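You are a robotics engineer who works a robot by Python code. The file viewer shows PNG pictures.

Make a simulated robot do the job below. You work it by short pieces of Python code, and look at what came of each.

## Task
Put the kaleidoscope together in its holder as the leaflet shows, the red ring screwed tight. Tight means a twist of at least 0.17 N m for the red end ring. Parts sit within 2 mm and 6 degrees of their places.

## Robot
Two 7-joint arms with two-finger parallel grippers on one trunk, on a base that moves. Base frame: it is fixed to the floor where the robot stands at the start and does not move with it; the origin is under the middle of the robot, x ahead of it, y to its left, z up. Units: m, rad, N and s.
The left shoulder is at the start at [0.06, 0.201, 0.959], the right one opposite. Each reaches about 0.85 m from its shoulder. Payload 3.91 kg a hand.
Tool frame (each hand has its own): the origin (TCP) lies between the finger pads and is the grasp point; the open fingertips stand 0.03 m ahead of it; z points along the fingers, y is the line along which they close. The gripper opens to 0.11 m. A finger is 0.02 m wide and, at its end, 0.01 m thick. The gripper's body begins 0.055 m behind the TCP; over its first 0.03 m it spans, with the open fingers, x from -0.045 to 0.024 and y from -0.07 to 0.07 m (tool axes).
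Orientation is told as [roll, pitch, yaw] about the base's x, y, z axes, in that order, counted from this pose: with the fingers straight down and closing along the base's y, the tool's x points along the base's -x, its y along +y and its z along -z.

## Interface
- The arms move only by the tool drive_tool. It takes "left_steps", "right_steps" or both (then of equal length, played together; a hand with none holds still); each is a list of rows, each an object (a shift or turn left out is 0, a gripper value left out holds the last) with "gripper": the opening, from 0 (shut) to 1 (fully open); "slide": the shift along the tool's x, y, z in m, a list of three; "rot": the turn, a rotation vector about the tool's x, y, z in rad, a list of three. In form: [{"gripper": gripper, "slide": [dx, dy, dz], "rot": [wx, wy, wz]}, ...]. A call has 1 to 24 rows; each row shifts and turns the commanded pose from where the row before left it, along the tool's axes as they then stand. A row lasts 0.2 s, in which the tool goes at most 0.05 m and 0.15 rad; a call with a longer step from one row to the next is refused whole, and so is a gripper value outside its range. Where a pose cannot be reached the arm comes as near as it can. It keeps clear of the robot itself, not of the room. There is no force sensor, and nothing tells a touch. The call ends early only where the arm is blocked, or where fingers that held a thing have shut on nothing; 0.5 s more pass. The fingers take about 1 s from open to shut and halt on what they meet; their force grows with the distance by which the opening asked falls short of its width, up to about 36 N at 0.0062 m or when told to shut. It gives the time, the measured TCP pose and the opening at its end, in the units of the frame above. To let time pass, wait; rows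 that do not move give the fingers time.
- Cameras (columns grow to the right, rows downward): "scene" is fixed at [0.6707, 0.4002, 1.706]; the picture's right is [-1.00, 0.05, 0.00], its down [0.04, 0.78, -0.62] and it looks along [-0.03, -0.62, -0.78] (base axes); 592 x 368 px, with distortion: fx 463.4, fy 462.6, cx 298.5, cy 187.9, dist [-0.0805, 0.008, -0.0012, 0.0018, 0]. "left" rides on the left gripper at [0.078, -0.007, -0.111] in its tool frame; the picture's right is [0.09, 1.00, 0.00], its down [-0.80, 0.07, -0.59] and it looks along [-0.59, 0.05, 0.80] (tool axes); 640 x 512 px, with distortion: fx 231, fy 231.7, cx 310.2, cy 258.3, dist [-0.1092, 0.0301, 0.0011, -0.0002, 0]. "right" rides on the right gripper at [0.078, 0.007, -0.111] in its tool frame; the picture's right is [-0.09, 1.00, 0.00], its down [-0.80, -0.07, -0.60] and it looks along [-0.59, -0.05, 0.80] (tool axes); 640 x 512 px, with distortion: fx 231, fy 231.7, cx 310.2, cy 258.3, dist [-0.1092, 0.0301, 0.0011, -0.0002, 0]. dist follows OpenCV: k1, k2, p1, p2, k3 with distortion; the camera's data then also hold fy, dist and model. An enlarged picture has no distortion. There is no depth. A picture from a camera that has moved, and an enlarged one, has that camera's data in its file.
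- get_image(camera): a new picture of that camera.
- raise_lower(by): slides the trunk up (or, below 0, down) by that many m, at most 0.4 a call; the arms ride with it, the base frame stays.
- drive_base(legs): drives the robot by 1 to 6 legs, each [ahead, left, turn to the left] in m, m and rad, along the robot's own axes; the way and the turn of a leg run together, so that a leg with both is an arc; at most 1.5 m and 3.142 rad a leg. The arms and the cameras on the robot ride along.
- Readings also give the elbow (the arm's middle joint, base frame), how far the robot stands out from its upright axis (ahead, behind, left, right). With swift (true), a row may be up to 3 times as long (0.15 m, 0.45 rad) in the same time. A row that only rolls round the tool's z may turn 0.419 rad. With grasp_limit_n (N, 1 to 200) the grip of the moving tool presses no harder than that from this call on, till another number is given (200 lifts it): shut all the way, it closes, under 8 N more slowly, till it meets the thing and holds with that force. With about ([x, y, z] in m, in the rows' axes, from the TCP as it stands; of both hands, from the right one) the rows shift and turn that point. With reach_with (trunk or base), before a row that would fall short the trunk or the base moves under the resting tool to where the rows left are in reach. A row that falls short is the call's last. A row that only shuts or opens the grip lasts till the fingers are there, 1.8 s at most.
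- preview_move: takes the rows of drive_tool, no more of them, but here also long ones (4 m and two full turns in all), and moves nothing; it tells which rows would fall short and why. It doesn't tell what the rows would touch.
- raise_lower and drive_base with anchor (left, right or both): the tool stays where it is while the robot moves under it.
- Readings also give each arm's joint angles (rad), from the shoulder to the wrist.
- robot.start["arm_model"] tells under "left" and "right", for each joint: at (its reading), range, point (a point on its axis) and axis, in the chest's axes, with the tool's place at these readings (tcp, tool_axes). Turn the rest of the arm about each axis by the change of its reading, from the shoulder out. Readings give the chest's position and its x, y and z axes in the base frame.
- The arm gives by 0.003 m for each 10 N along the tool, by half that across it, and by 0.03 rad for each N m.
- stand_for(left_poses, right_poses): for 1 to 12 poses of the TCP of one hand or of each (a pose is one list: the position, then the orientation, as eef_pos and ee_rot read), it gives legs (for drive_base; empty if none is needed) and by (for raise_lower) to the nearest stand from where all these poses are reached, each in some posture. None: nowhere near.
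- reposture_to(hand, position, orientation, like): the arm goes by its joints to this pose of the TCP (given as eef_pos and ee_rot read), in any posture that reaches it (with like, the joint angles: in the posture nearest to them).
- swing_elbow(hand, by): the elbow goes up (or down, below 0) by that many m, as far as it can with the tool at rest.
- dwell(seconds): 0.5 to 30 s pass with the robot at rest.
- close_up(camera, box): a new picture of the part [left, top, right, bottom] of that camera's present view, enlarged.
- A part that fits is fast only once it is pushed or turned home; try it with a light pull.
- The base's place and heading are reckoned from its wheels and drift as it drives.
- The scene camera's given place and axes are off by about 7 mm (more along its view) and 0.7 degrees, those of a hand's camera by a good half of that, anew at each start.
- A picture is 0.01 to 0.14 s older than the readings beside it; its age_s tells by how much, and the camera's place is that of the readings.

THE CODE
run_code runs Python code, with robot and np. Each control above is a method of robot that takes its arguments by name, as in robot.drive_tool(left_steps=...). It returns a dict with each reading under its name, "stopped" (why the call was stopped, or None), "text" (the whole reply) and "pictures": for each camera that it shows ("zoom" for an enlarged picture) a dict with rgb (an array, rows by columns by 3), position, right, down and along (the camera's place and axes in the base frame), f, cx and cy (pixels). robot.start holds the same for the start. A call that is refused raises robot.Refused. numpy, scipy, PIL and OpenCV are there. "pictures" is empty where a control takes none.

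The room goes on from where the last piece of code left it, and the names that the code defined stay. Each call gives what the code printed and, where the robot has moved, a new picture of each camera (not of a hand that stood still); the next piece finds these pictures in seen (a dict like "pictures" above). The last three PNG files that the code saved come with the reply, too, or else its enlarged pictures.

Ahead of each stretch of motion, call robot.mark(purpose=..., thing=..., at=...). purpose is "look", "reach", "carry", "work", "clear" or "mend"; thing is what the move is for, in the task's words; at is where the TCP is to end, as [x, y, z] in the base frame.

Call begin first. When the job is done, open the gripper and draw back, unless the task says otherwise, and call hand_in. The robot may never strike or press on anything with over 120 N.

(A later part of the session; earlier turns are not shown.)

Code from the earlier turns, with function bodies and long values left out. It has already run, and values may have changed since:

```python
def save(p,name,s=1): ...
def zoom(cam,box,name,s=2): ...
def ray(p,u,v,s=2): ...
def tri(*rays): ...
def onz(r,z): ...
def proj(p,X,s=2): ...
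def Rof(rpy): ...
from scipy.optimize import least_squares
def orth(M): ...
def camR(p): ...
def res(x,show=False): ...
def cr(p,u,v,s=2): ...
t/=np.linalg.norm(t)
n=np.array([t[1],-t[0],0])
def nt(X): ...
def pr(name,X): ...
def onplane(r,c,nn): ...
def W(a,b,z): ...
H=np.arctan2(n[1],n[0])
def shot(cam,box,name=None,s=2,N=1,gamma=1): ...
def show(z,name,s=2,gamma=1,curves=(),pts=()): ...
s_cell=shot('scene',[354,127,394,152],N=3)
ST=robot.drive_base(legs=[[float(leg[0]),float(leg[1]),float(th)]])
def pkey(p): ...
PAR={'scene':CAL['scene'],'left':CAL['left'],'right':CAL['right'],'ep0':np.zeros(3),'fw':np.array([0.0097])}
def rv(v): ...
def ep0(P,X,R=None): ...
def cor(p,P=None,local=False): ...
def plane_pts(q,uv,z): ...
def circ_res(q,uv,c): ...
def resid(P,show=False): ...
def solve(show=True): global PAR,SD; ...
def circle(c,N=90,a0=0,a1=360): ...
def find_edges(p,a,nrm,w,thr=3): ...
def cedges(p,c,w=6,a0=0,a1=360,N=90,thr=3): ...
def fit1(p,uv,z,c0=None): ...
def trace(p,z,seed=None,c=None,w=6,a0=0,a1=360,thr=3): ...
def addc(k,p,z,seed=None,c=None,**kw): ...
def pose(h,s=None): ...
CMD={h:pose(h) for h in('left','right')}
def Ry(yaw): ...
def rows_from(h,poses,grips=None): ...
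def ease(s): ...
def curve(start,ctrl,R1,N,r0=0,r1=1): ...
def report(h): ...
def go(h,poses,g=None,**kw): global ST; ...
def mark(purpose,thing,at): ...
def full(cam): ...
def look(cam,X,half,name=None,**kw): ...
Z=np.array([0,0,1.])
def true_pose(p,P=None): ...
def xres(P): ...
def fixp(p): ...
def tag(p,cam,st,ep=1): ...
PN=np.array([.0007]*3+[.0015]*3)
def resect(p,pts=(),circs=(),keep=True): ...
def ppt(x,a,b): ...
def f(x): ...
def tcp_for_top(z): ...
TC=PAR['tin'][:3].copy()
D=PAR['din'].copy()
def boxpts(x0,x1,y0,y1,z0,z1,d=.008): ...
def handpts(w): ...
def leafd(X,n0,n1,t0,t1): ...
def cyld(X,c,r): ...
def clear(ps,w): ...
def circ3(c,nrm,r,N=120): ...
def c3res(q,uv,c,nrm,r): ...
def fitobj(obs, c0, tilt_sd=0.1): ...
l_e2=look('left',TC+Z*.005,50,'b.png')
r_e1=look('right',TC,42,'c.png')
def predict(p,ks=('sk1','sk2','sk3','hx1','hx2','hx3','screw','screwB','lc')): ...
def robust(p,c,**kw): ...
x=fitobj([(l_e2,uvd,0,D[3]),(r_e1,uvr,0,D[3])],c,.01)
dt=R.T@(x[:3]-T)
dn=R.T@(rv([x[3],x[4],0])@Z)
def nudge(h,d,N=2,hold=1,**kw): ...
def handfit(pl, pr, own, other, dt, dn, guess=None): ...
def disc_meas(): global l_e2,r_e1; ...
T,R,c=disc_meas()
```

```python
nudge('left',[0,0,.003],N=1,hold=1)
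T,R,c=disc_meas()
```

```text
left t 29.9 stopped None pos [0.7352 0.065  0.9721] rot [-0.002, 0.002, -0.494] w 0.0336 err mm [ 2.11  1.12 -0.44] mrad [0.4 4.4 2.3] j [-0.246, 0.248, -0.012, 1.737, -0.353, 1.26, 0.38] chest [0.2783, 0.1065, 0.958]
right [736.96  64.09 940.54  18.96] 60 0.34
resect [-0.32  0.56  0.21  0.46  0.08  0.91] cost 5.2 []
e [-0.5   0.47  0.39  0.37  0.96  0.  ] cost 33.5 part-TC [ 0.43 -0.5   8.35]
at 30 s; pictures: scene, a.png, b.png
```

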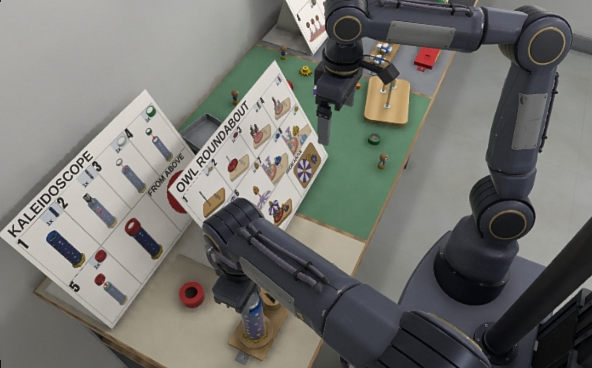

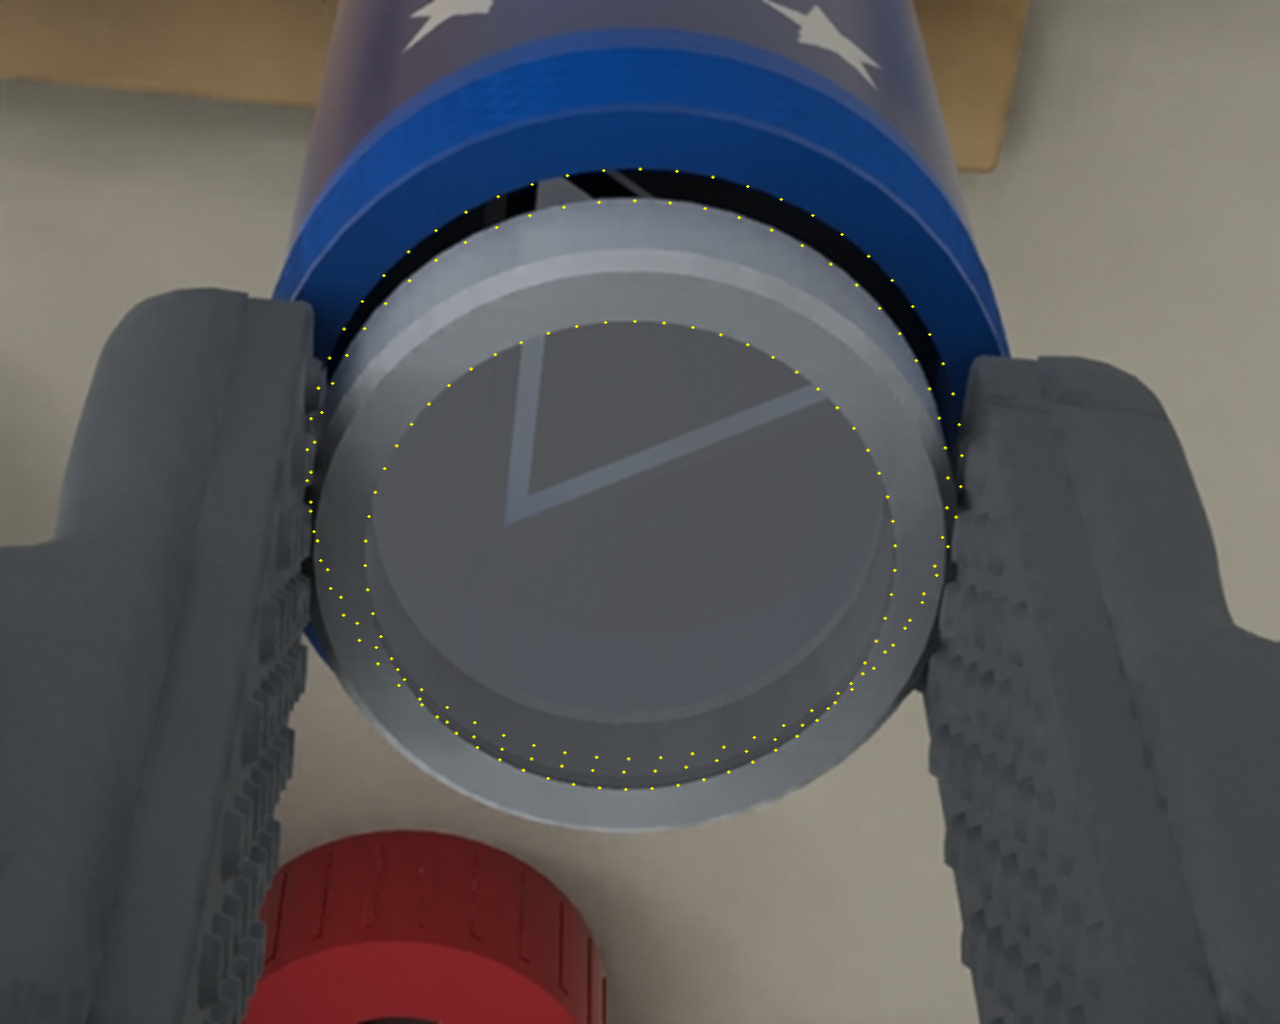

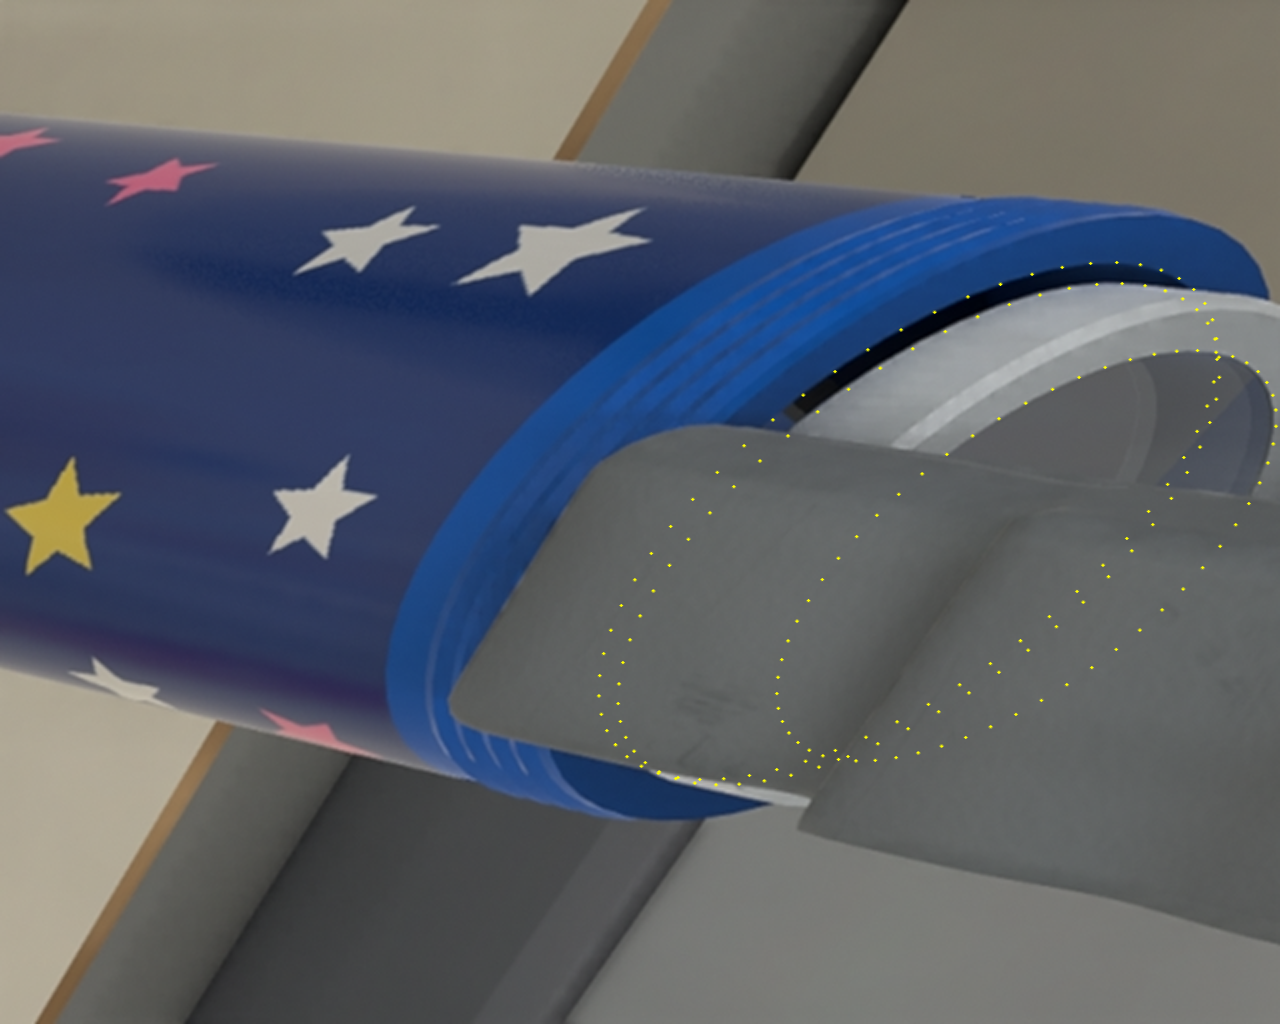

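```python
nudge('left',-0.0004*n+0.0001*t+Z*.0009,N=1,hold=1)
T,R,c=disc_meas()
```

```text
left t 30.4 stopped None pos [0.7338 0.0648 0.9721] rot [-0.003, 0.002, -0.494] w 0.0336 err mm [ 1.01  0.64 -1.34] mrad [-0.5  4.9  2.3] j [-0.248, 0.246, -0.01, 1.74, -0.353, 1.26, 0.382] chest [0.2784, 0.1064, 0.9581]
right [740.67  63.41 940.54  22.63] 68 1.89
resect [ 0.56  2.39  0.48 -3.93  0.53  1.15] cost 280.9 []
e [-1.06  0.28  0.82  0.16  0.45 -0.13] cost 57.8 part-TC [-1.62 -1.29  9.23]
at 30 s; pictures: scene, a.png, b.png
```

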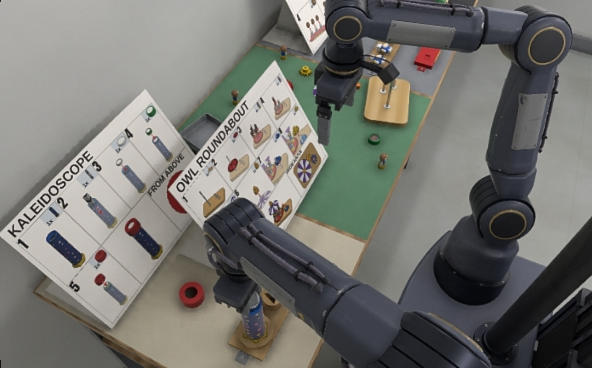

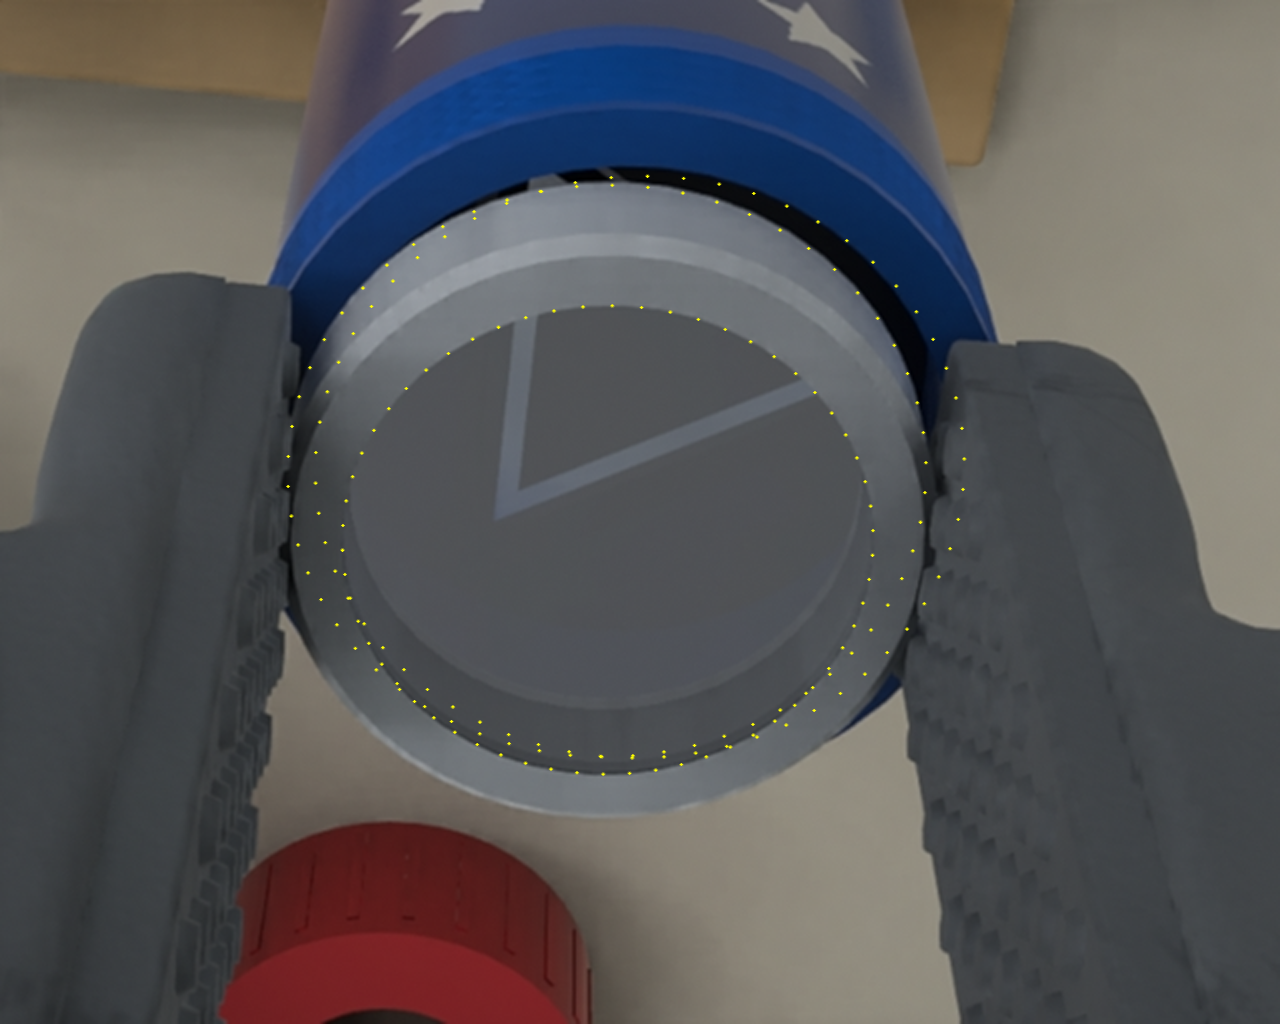

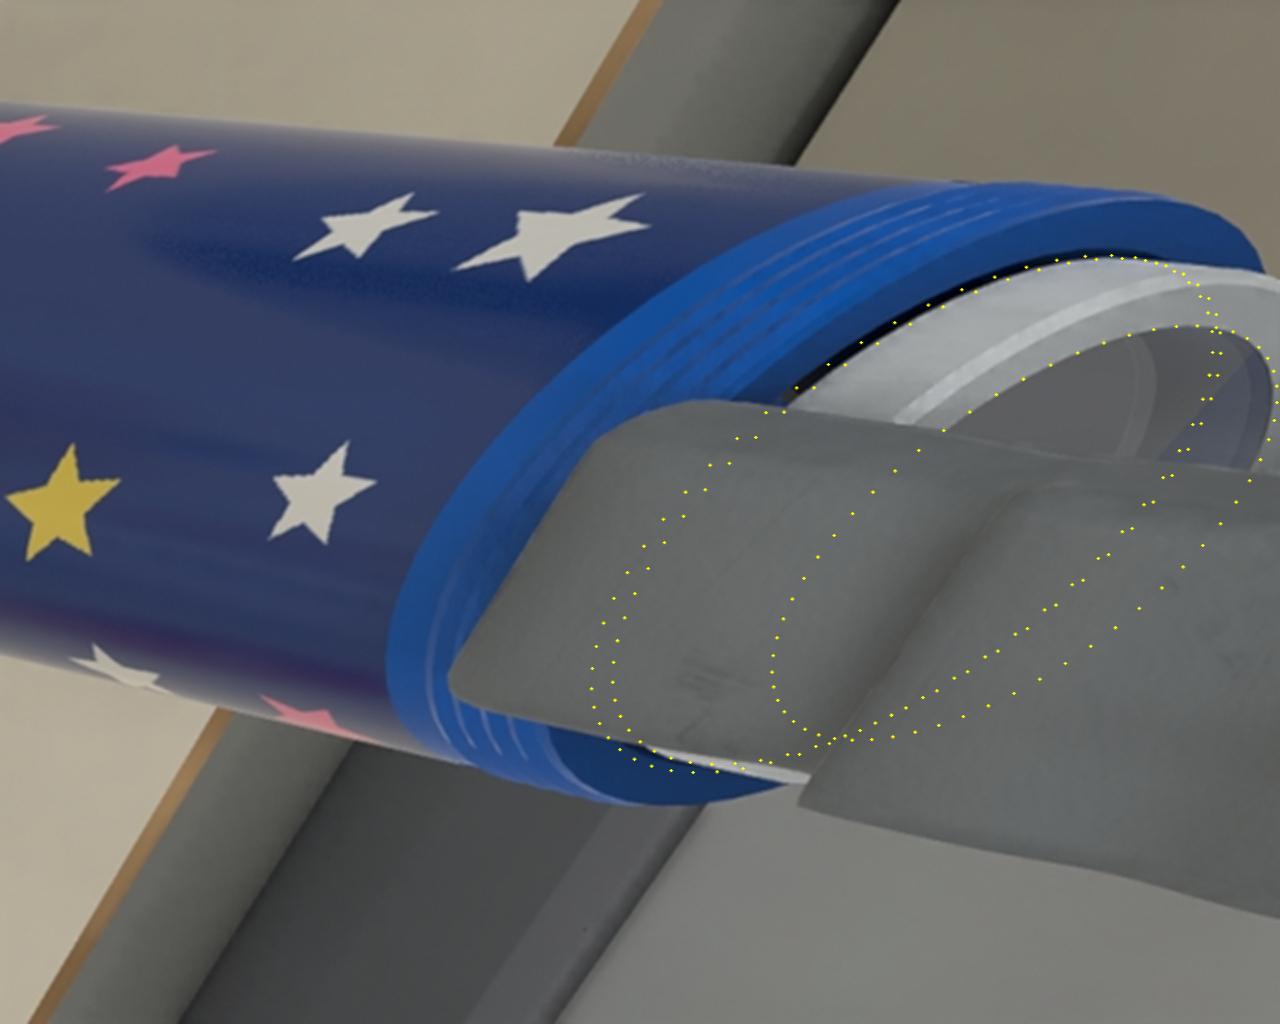

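```python
def blue(p):
    q=dict(p);im=p['img'];b=np.clip(im[:,:,2]-1.6*im[:,:,0],0,60);q['img']=np.stack([b]*3,-1);return q
def disc_meas():
    global l_e2,r_e1
    l_e2=look('left',TC+Z*.005,50);r_e1=look('right',TC,42)
    PAR[pkey(r_e1)]=np.zeros(6);PAR[pkey(l_e2)]=np.zeros(6)
    resect(blue(r_e1),[],[('tin',dict(a0=128,a1=195,w=16))],keep=False)
    T,R,c=handfit(blue(l_e2),r_e1,[(PAR['tin'],100,180)],[(0,D[3],140,195)],dt,dn)
    cv=[circle(PAR['tin'],60),circle(np.r_[c,D[3]],60),circle(np.r_[c-Z*.007,.0173],60)]
    print('n,t,z',nt(c-TC)*1000)
    show(l_e2,'a.png',curves=cv);show(r_e1,'b.png',curves=cv);return T,R,c
T,R,c=disc_meas()
```

```text
right [735.41  64.29 940.54  17.61] 75 1.26
resect [-0.32  0.44  0.25  0.87  0.04  0.8 ] cost 4.2 []
e [-0.23  0.73  0.37 -0.13 -1.07 -0.16] cost 14.2 part-TC [-0.75 -0.85  8.79]
n,t,z [-0.2477 -1.1105  8.7859]
at 30 s; pictures: a.png, b.png
```

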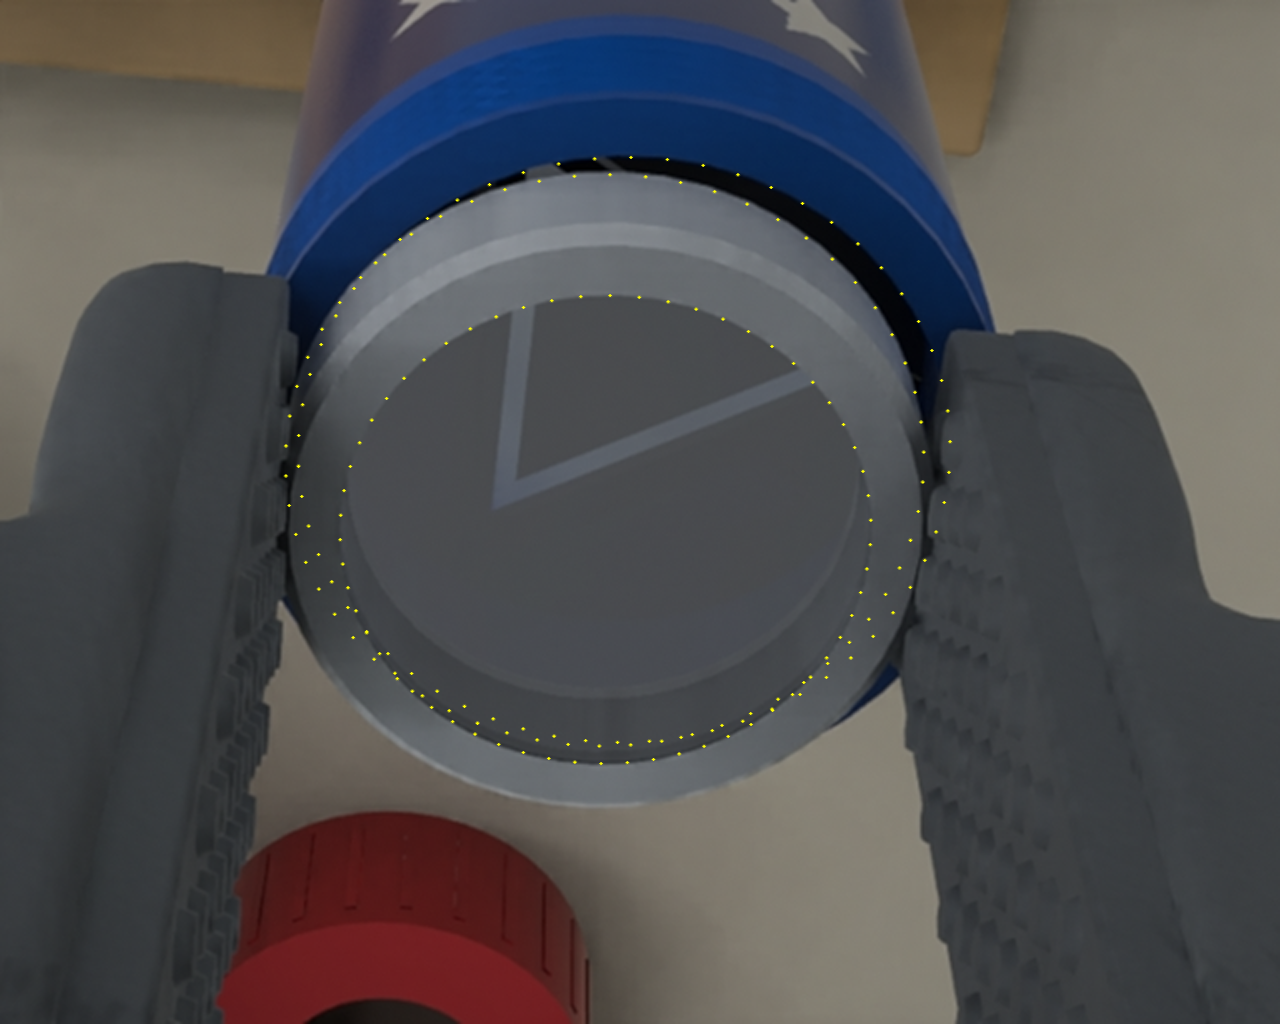

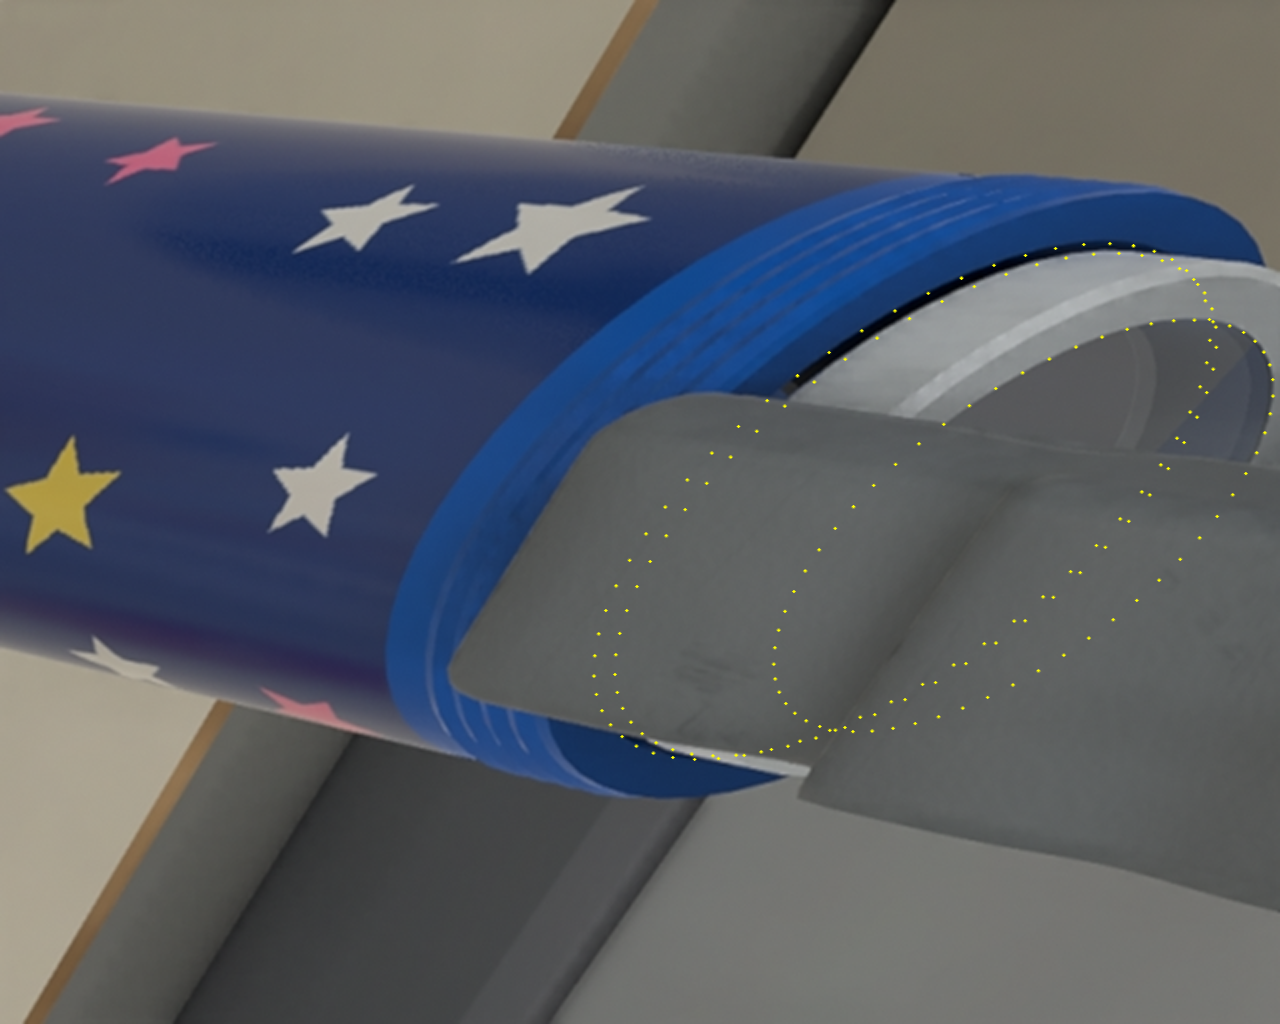

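```python
nudge('left',0.0001*n+0.0011*t-Z*.0001,N=1,hold=1)
T,R,c=disc_meas()
```

```text
left t 30.9 stopped None pos [0.7343 0.0667 0.9726] rot [-0.003, 0.002, -0.494] w 0.0336 err mm [ 0.9   1.62 -0.74] mrad [-0.5  4.9  2.3] j [-0.244, 0.243, -0.012, 1.74, -0.351, 1.26, 0.375] chest [0.2784, 0.1065, 0.9581]
right [736.22  64.24 940.54  18.42] 72 1.2
resect [-0.21  0.49  0.22  0.37  0.04  0.68] cost 4.3 []
e [-0.29  0.2   0.01 -0.12 -0.54  0.06] cost 7.6 part-TC [0.15 0.77 9.  ]
n,t,z [-0.2364  0.753   8.9992]
at 31 s; pictures: scene, a.png, b.png
```

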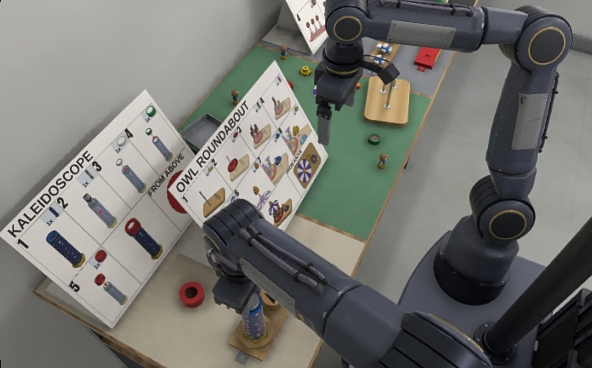

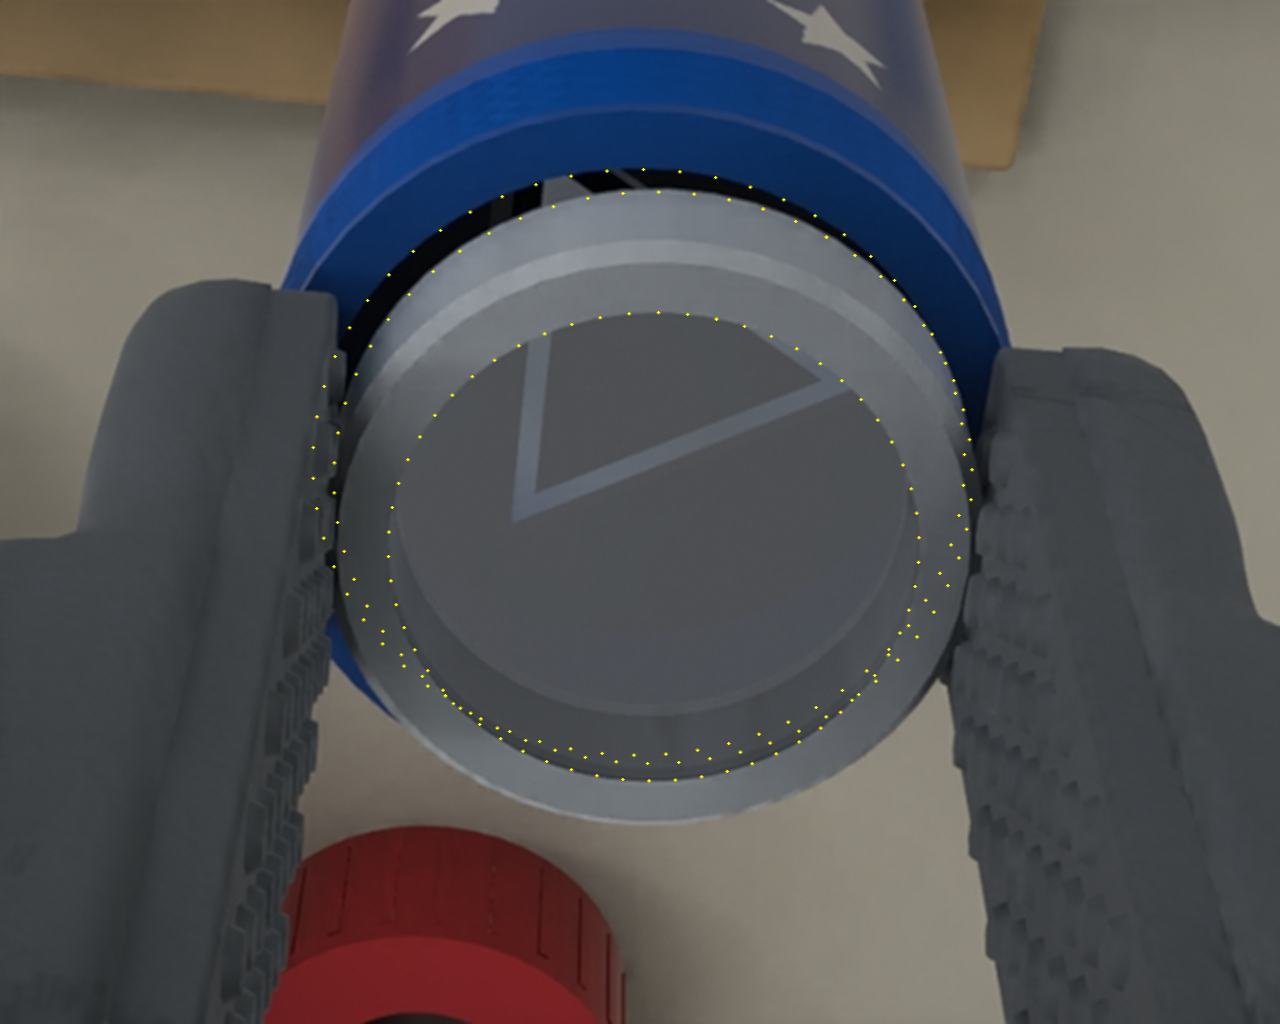

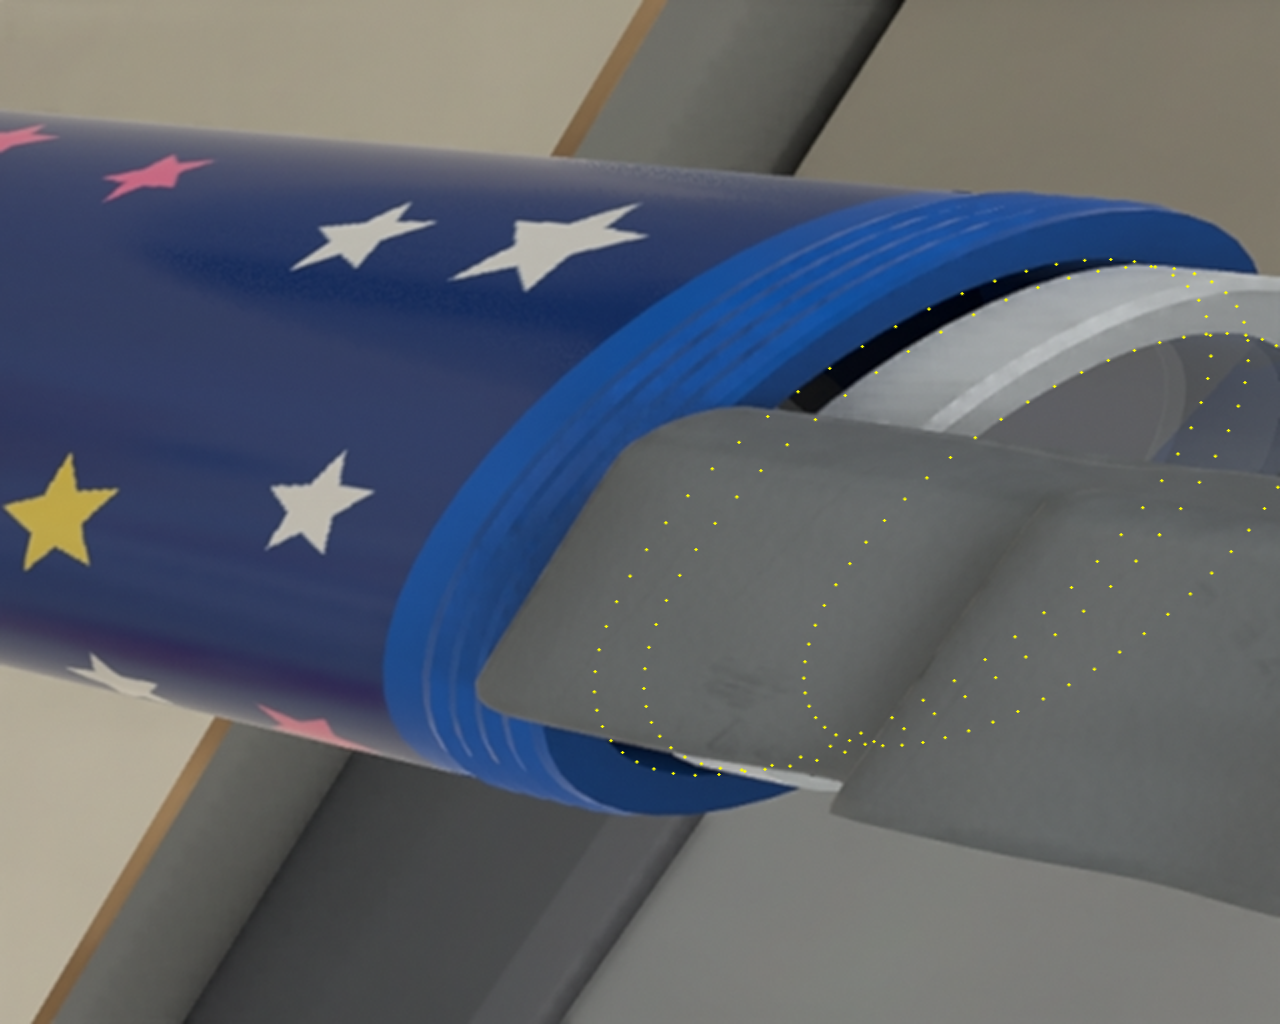

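```python
nudge('left',-0.0003*t-Z*.0003,N=1,hold=0)
T,R,c=disc_meas()
```

```text
left t 31.2 stopped None pos [0.7343 0.0666 0.9726] rot [-0.003, 0.002, -0.494] w 0.0336 err mm [ 1.04  1.78 -0.44] mrad [-0.5  4.9  2.3] j [-0.244, 0.243, -0.012, 1.74, -0.351, 1.26, 0.377] chest [0.2784, 0.1064, 0.9581]
right [736.01  64.3  940.54  18.22] 73 1.26
resect [-0.23  0.46  0.22  0.48  0.04  0.69] cost 3.3 []
e [-0.34  0.2   0.12 -0.17 -0.71  0.07] cost 8.6 part-TC [0.12 0.62 9.11]
n,t,z [-0.1921  0.6065  9.1146]
at 31 s; pictures: scene, a.png, b.png
```

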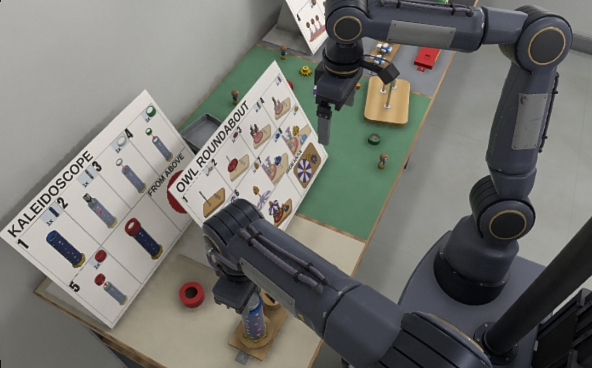

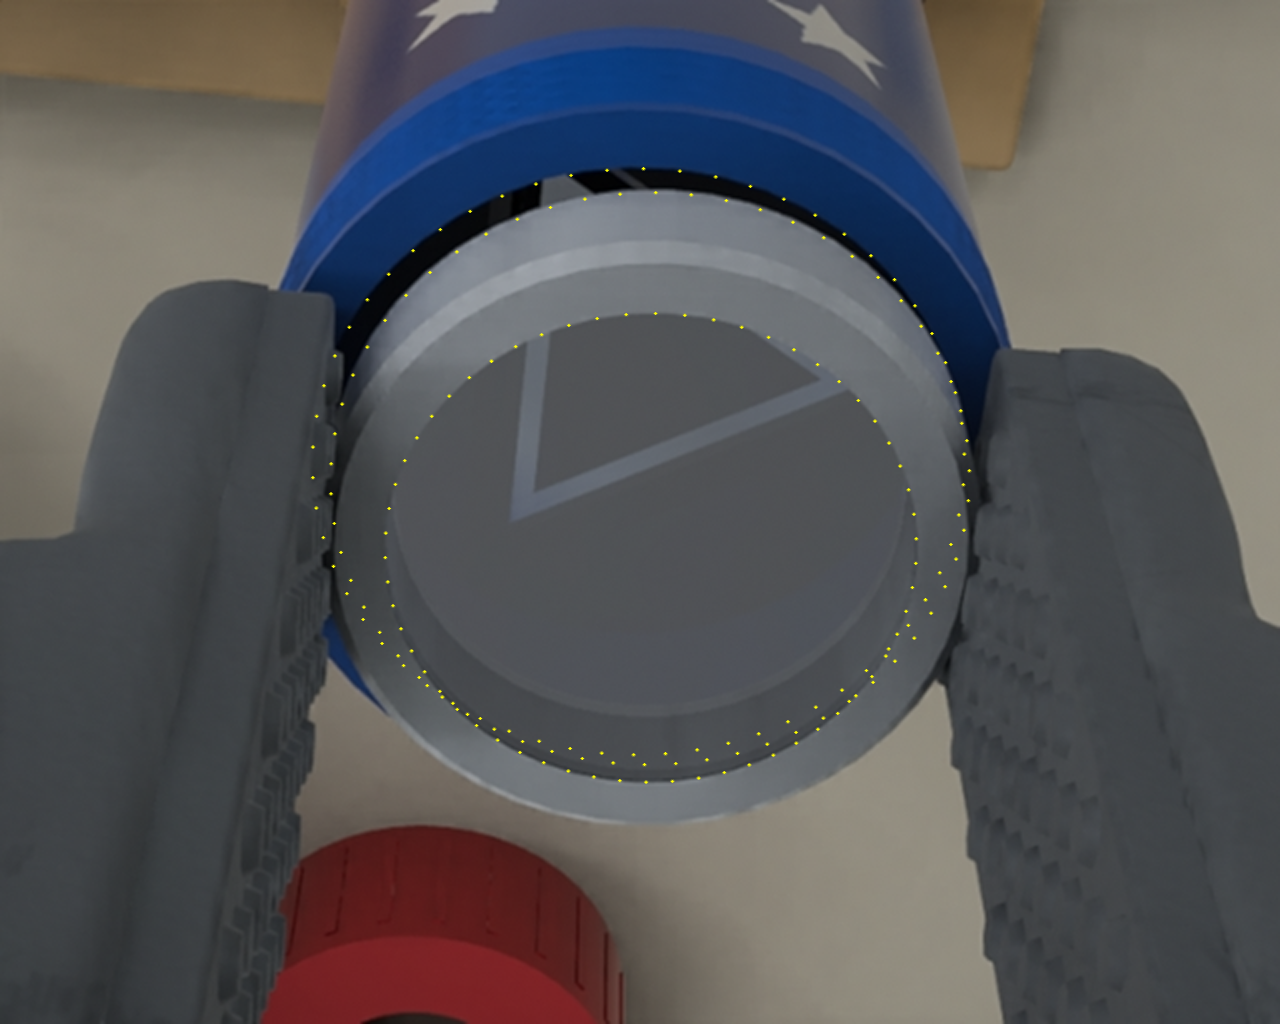

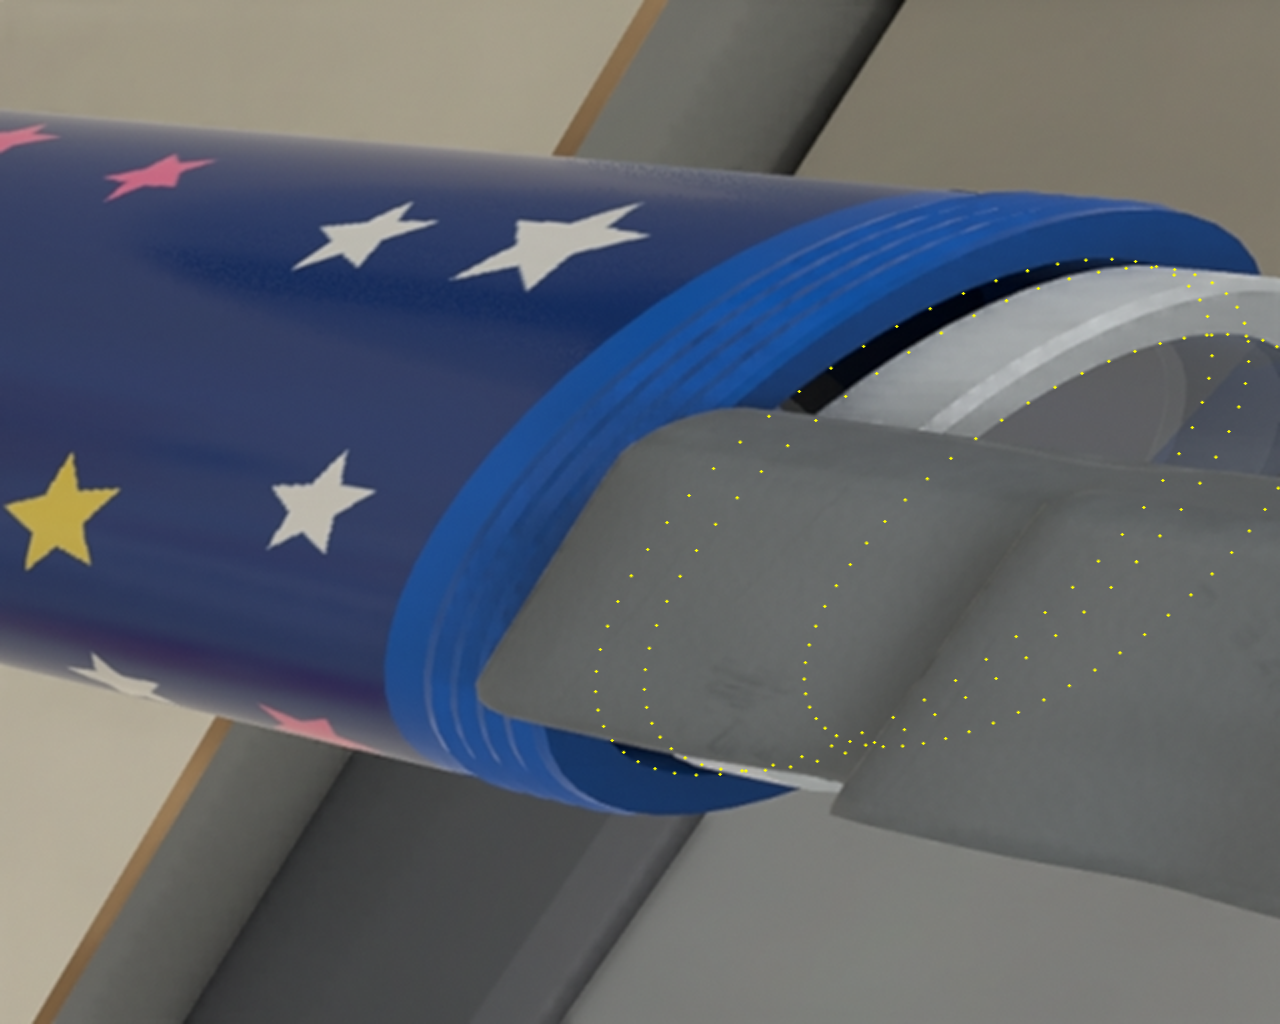

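```python
nudge('left',-0.0003*t-Z*.0002,N=1,hold=0)
T,R,c=disc_meas()
if np.linalg.norm((c-TC)[:2])<0.00065:
    mark('clear','clear disc',T)
    go('left',[CMD['left']],0.35)
    l_e3=look('left',TC,55,'a.png');r_e3=look('right',TC,42,'b.png')
    cv=[circle(np.r_[TC-Z*.006,D[3]],60)]
    show(l_e3,'a.png',curves=cv)
```

```text
left t 31.7 stopped None pos [0.7368 0.0667 0.9727] rot [-0.003, 0.002, -0.494] w 0.0336 err mm [ 3.69  2.15 -0.14] mrad [-0.5  4.9  2.3] j [-0.244, 0.244, -0.012, 1.74, -0.351, 1.258, 0.377] chest [0.2784, 0.1064, 0.9582]
right [735.79  64.18 940.54  17.92] 70 1.65
resect [-0.32  0.49  0.25  0.75  0.07  0.85] cost 2.9 []
e [-1.46  0.31  0.42 -0.27 -0.75  0.04] cost 16.7 part-TC [0.05 0.29 8.49]
n,t,z [-0.0931  0.2784  8.4875]
left t 32.5 stopped None pos [0.7366 0.0662 0.9731] rot [-0.003, 0.004, -0.494] w 0.0389 err mm [3.49 1.65 0.26] mrad [0.4 6.7 2.3] j [-0.244, 0.244, -0.01, 1.738, -0.351, 1.26, 0.379] chest [0.2784, 0.1064, 0.9581]
at 33 s; pictures: scene, left, b.png, a.png
```

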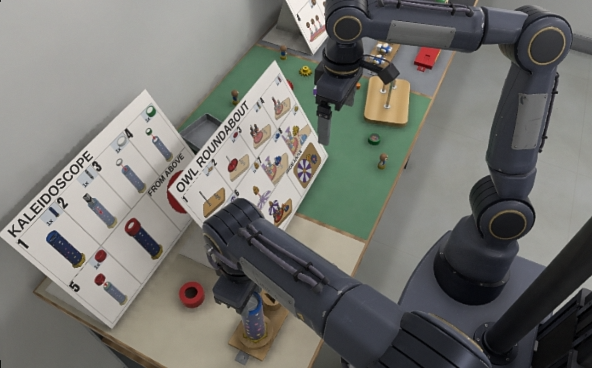

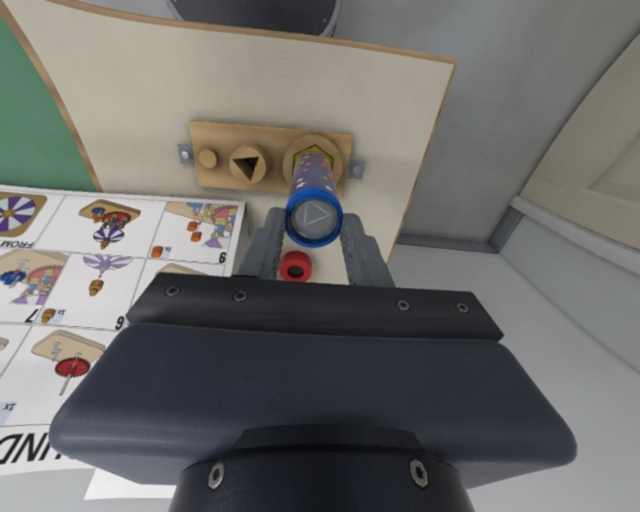

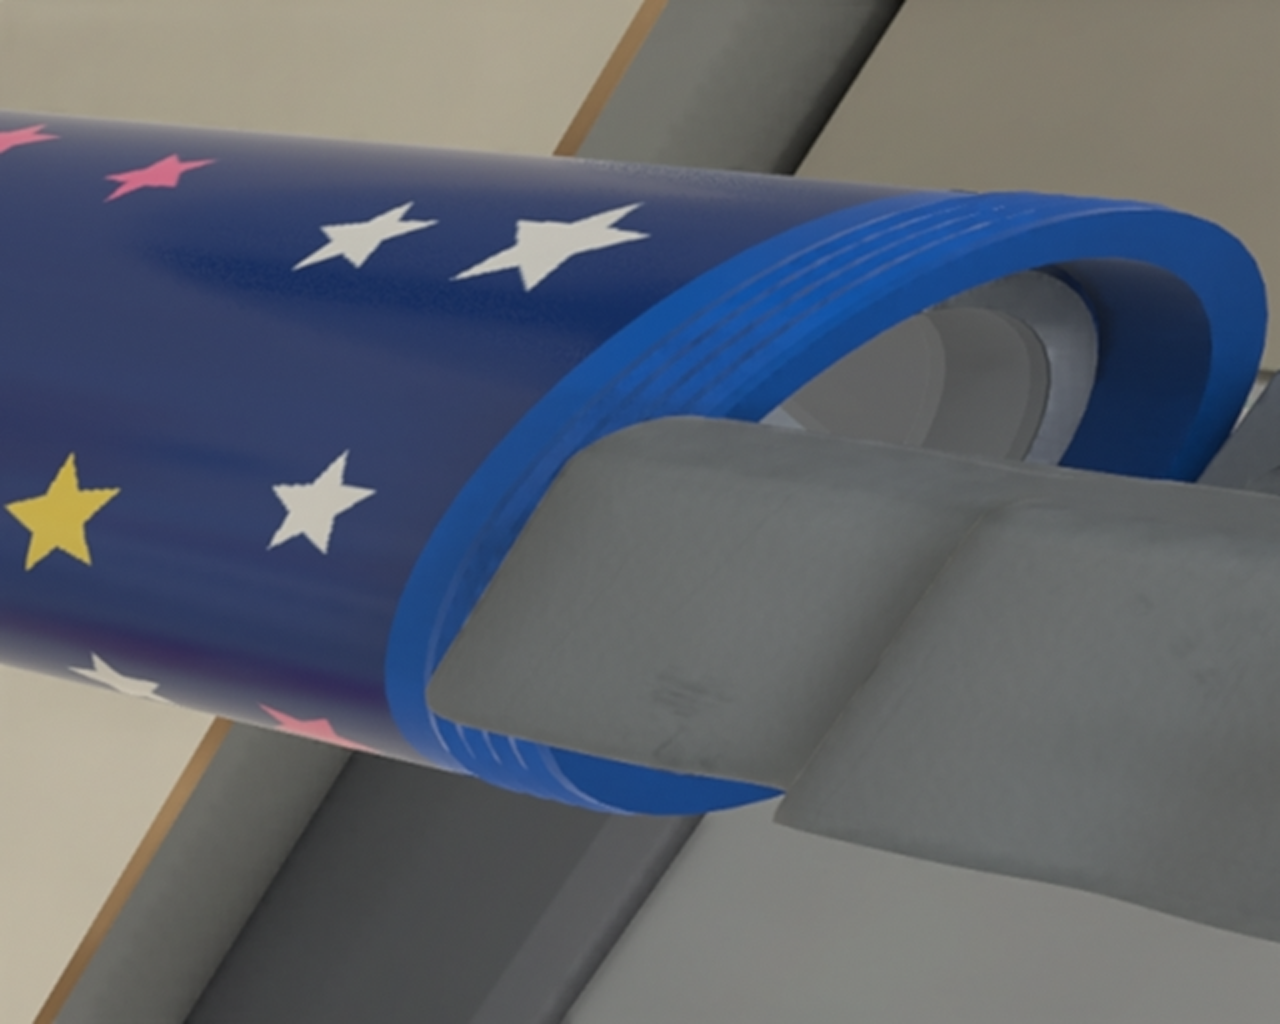

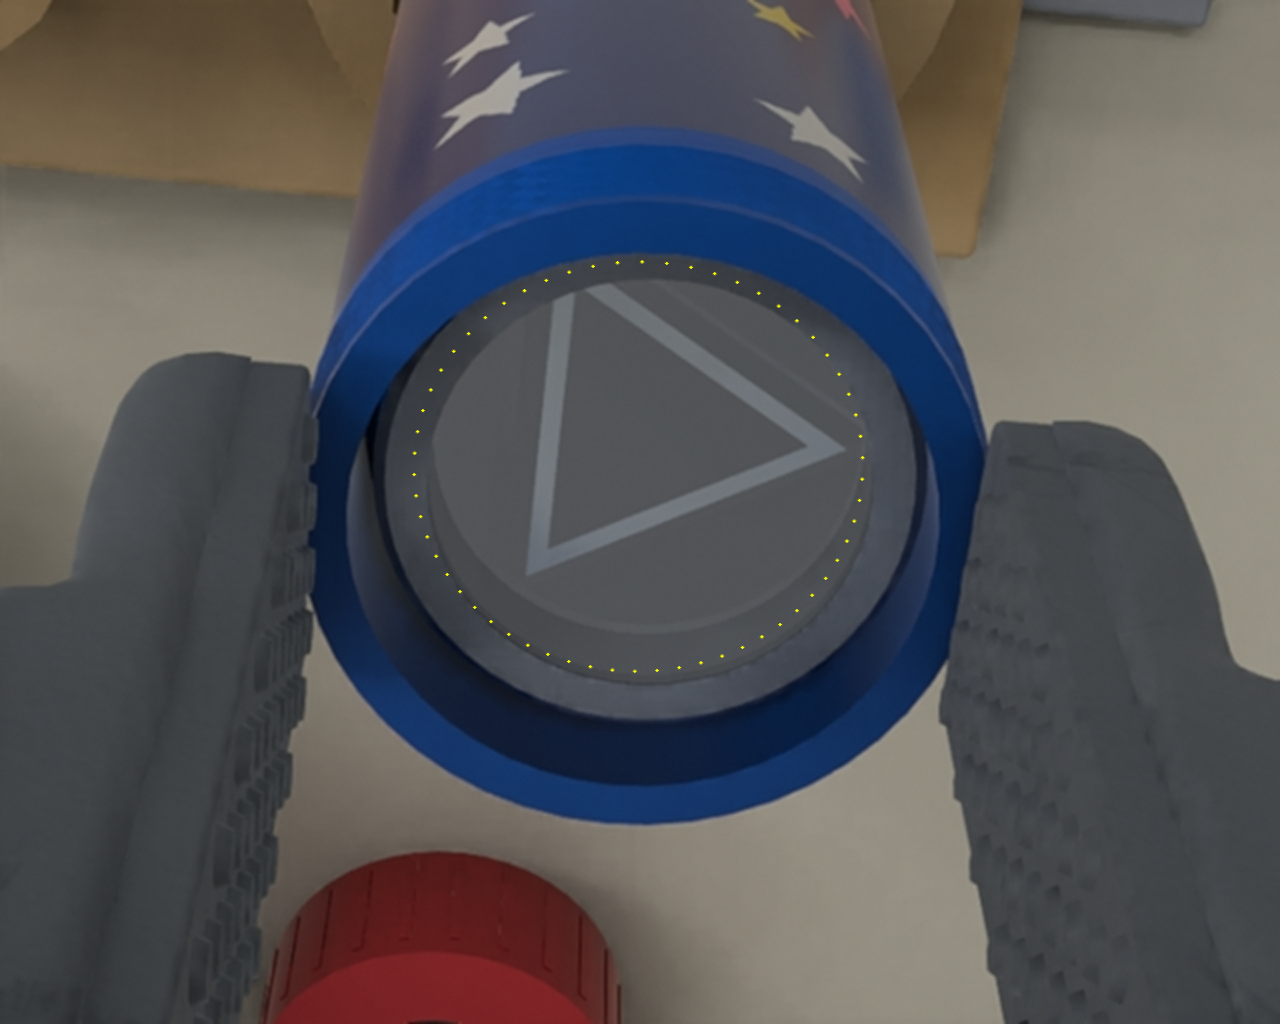

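```python
T,R=resect(blue(l_e3),[],[('tin',dict(a0=100,a1=200,w=20))],keep=False)
resect(r_e3,[],[('tin',dict(a0=128,a1=195,w=8))],keep=False)
c,uv1=trace(l_e3,TC[2]-.006,[(426,480),(650,279),(874,485),(645,684)],thr=1.5)
c2,uv2=trace(r_e3,TC[2]-.006,c=c,a0=85,a1=150,w=8,thr=1.5)
x=fitobj([(l_e3,uv1,0,D[3]),(r_e3,uv2,0,D[3])],c);print('disc rel. rim',(x[:3]-TC)*1000)
C=PAR['cout'].copy();print(C,PAR['mat'])
for hgt in(.014,.015,.016,.017): print(hgt,(fit1(s_cell,[(407,410),(450,482),(520,528),(605,546),(690,530),(760,470)],C[2]-hgt)-np.r_[C[:3],0])*1000)
def go2(pl,pr,gl=None,gr=None,**kw):
    global ST
    ST=robot.drive_tool(left_steps=rows_from('left',pl,gl),right_steps=rows_from('right',pr,gr),**kw);CMD['left']=pl[-1];CMD['right']=pr[-1];report('left');report('right')
if abs(x[2]-TC[2]+.006)<.001:
    CMD['left']=(T,R);CMD['right']=true_pose(r_e3);RHOME=CMD['right']
    gl=W(.61,.67,1.03);pre=C[:3]+Z*(.032+.012)
    pl=curve(CMD['left'],[T+Z*.05,gl-t*.1,gl],Ry(H),13)
    a=pre.copy();a[2]=1.03
    pr_=curve(CMD['right'],[a,pre+Z*.09,pre],Ry(H),13);clear(pl,.06);clear(pr_,.05)
    print(max(np.linalg.norm(r['slide']) for r in rows_from('right',pr_)))
    mark('reach','green bead cell',C[:3]+Z*.025)
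    go2(pl+pl[-1:],pr_+pr_[-1:],[None,None,.64]+[None]*11,[.45]+[None]*13)
    r_c1=look('right',C[:3],150,'a.png');r_c2=look('right',C[:3],55,'b.png');s_c1=look('scene',C[:3]+Z*.01,35,'c.png')
```

```text
left [736.53  65.28 940.54  17.77] 87 0.42
resect [-1.04  0.16 -0.16  0.05  0.17 -0.  ] cost 4.4 []
right [736.33  64.   940.54  18.74] 82 0.42
resect [-0.06  0.61  0.31  0.14 -0.02  0.58] cost 11.1 []
left [735.69  65.87 934.54  13.88] 72 1.03
right [735.88  65.66 934.54  14.08] 72 0.89
obj [735.74  65.84 934.46   5.39  -1.67] sd [0.02 0.02 0.05 4.14 3.71] cost 7.4
disc rel. rim [ 0.2329  0.4219 -6.0801]
[ 0.4113 -0.4581  0.795   0.0173] [ 0.4821 -0.1357  0.7791]
0.014 [  0.0147   0.3722 -14.      16.8787]
0.015 [ -0.2694  -0.5635 -15.      16.8968]
0.016 [ -0.5534  -1.4992 -16.      16.915 ]
0.017 [ -0.8375  -2.435  -17.      16.9331]
tube,socket,owl leaflet,kal leaflet,owl,pole
[[ 14  24  34  42  50  68  91 115 139 162 181 196 206]
 [138 151 165 179 194 212 231 251 271 289 305 318 327]
 [136 146 158 173 191 210 228 247 266 285 301 313 322]
 [313 319 324 328 331 334 335 337 338 341 344 348 350]
 [496 510 530 554 579 606 632 659 683 706 725 740 750]
 [671 683 702 726 752 780 808 836 862 885 906 921 932]]
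tube,socket,owl leaflet,kal leaflet,owl,pole
[[335 353 373 396 421 447 471 492 505 512 515 515 515]
 [343 354 369 388 409 431 451 460 462 459 453 448 445]
 [194 192 190 186 181 173 164 156 147 137 126 118 113]
 [379 381 384 390 398 407 416 420 417 410 400 392 388]
 [274 258 239 218 197 177 151 121  91  65  49  45  38]
 [360 336 306 271 232 192 152 115  78  54  49  48  48]]
0.04195253325125137
left t 36.4 stopped None pos [0.8572 0.2935 1.0301] rot [-0.002, -0.004, -0.502] w 0.0703 err mm [ 0.13 -0.48  0.1 ] mrad [-3.7 -2.5 -0.2] j [0.175, 0.199, -0.25, 1.332, -0.267, 1.471, -0.398] chest [0.2784, 0.1064, 0.9581]
right t 36.4 stopped None pos [ 0.4109 -0.4588  0.8387] rot [0.003, -0.004, -0.502] w 0.0491 err mm [-0.43 -0.67 -0.27] mrad [ 0.7 -4.9 -0.2] j [0.321, 0.342, -0.227, 1.775, -0.291, 0.871, -0.37] chest [0.2784, 0.1064, 0.9581]
at 36 s; pictures: scene, right, left, a.png, b.png, c.png
```

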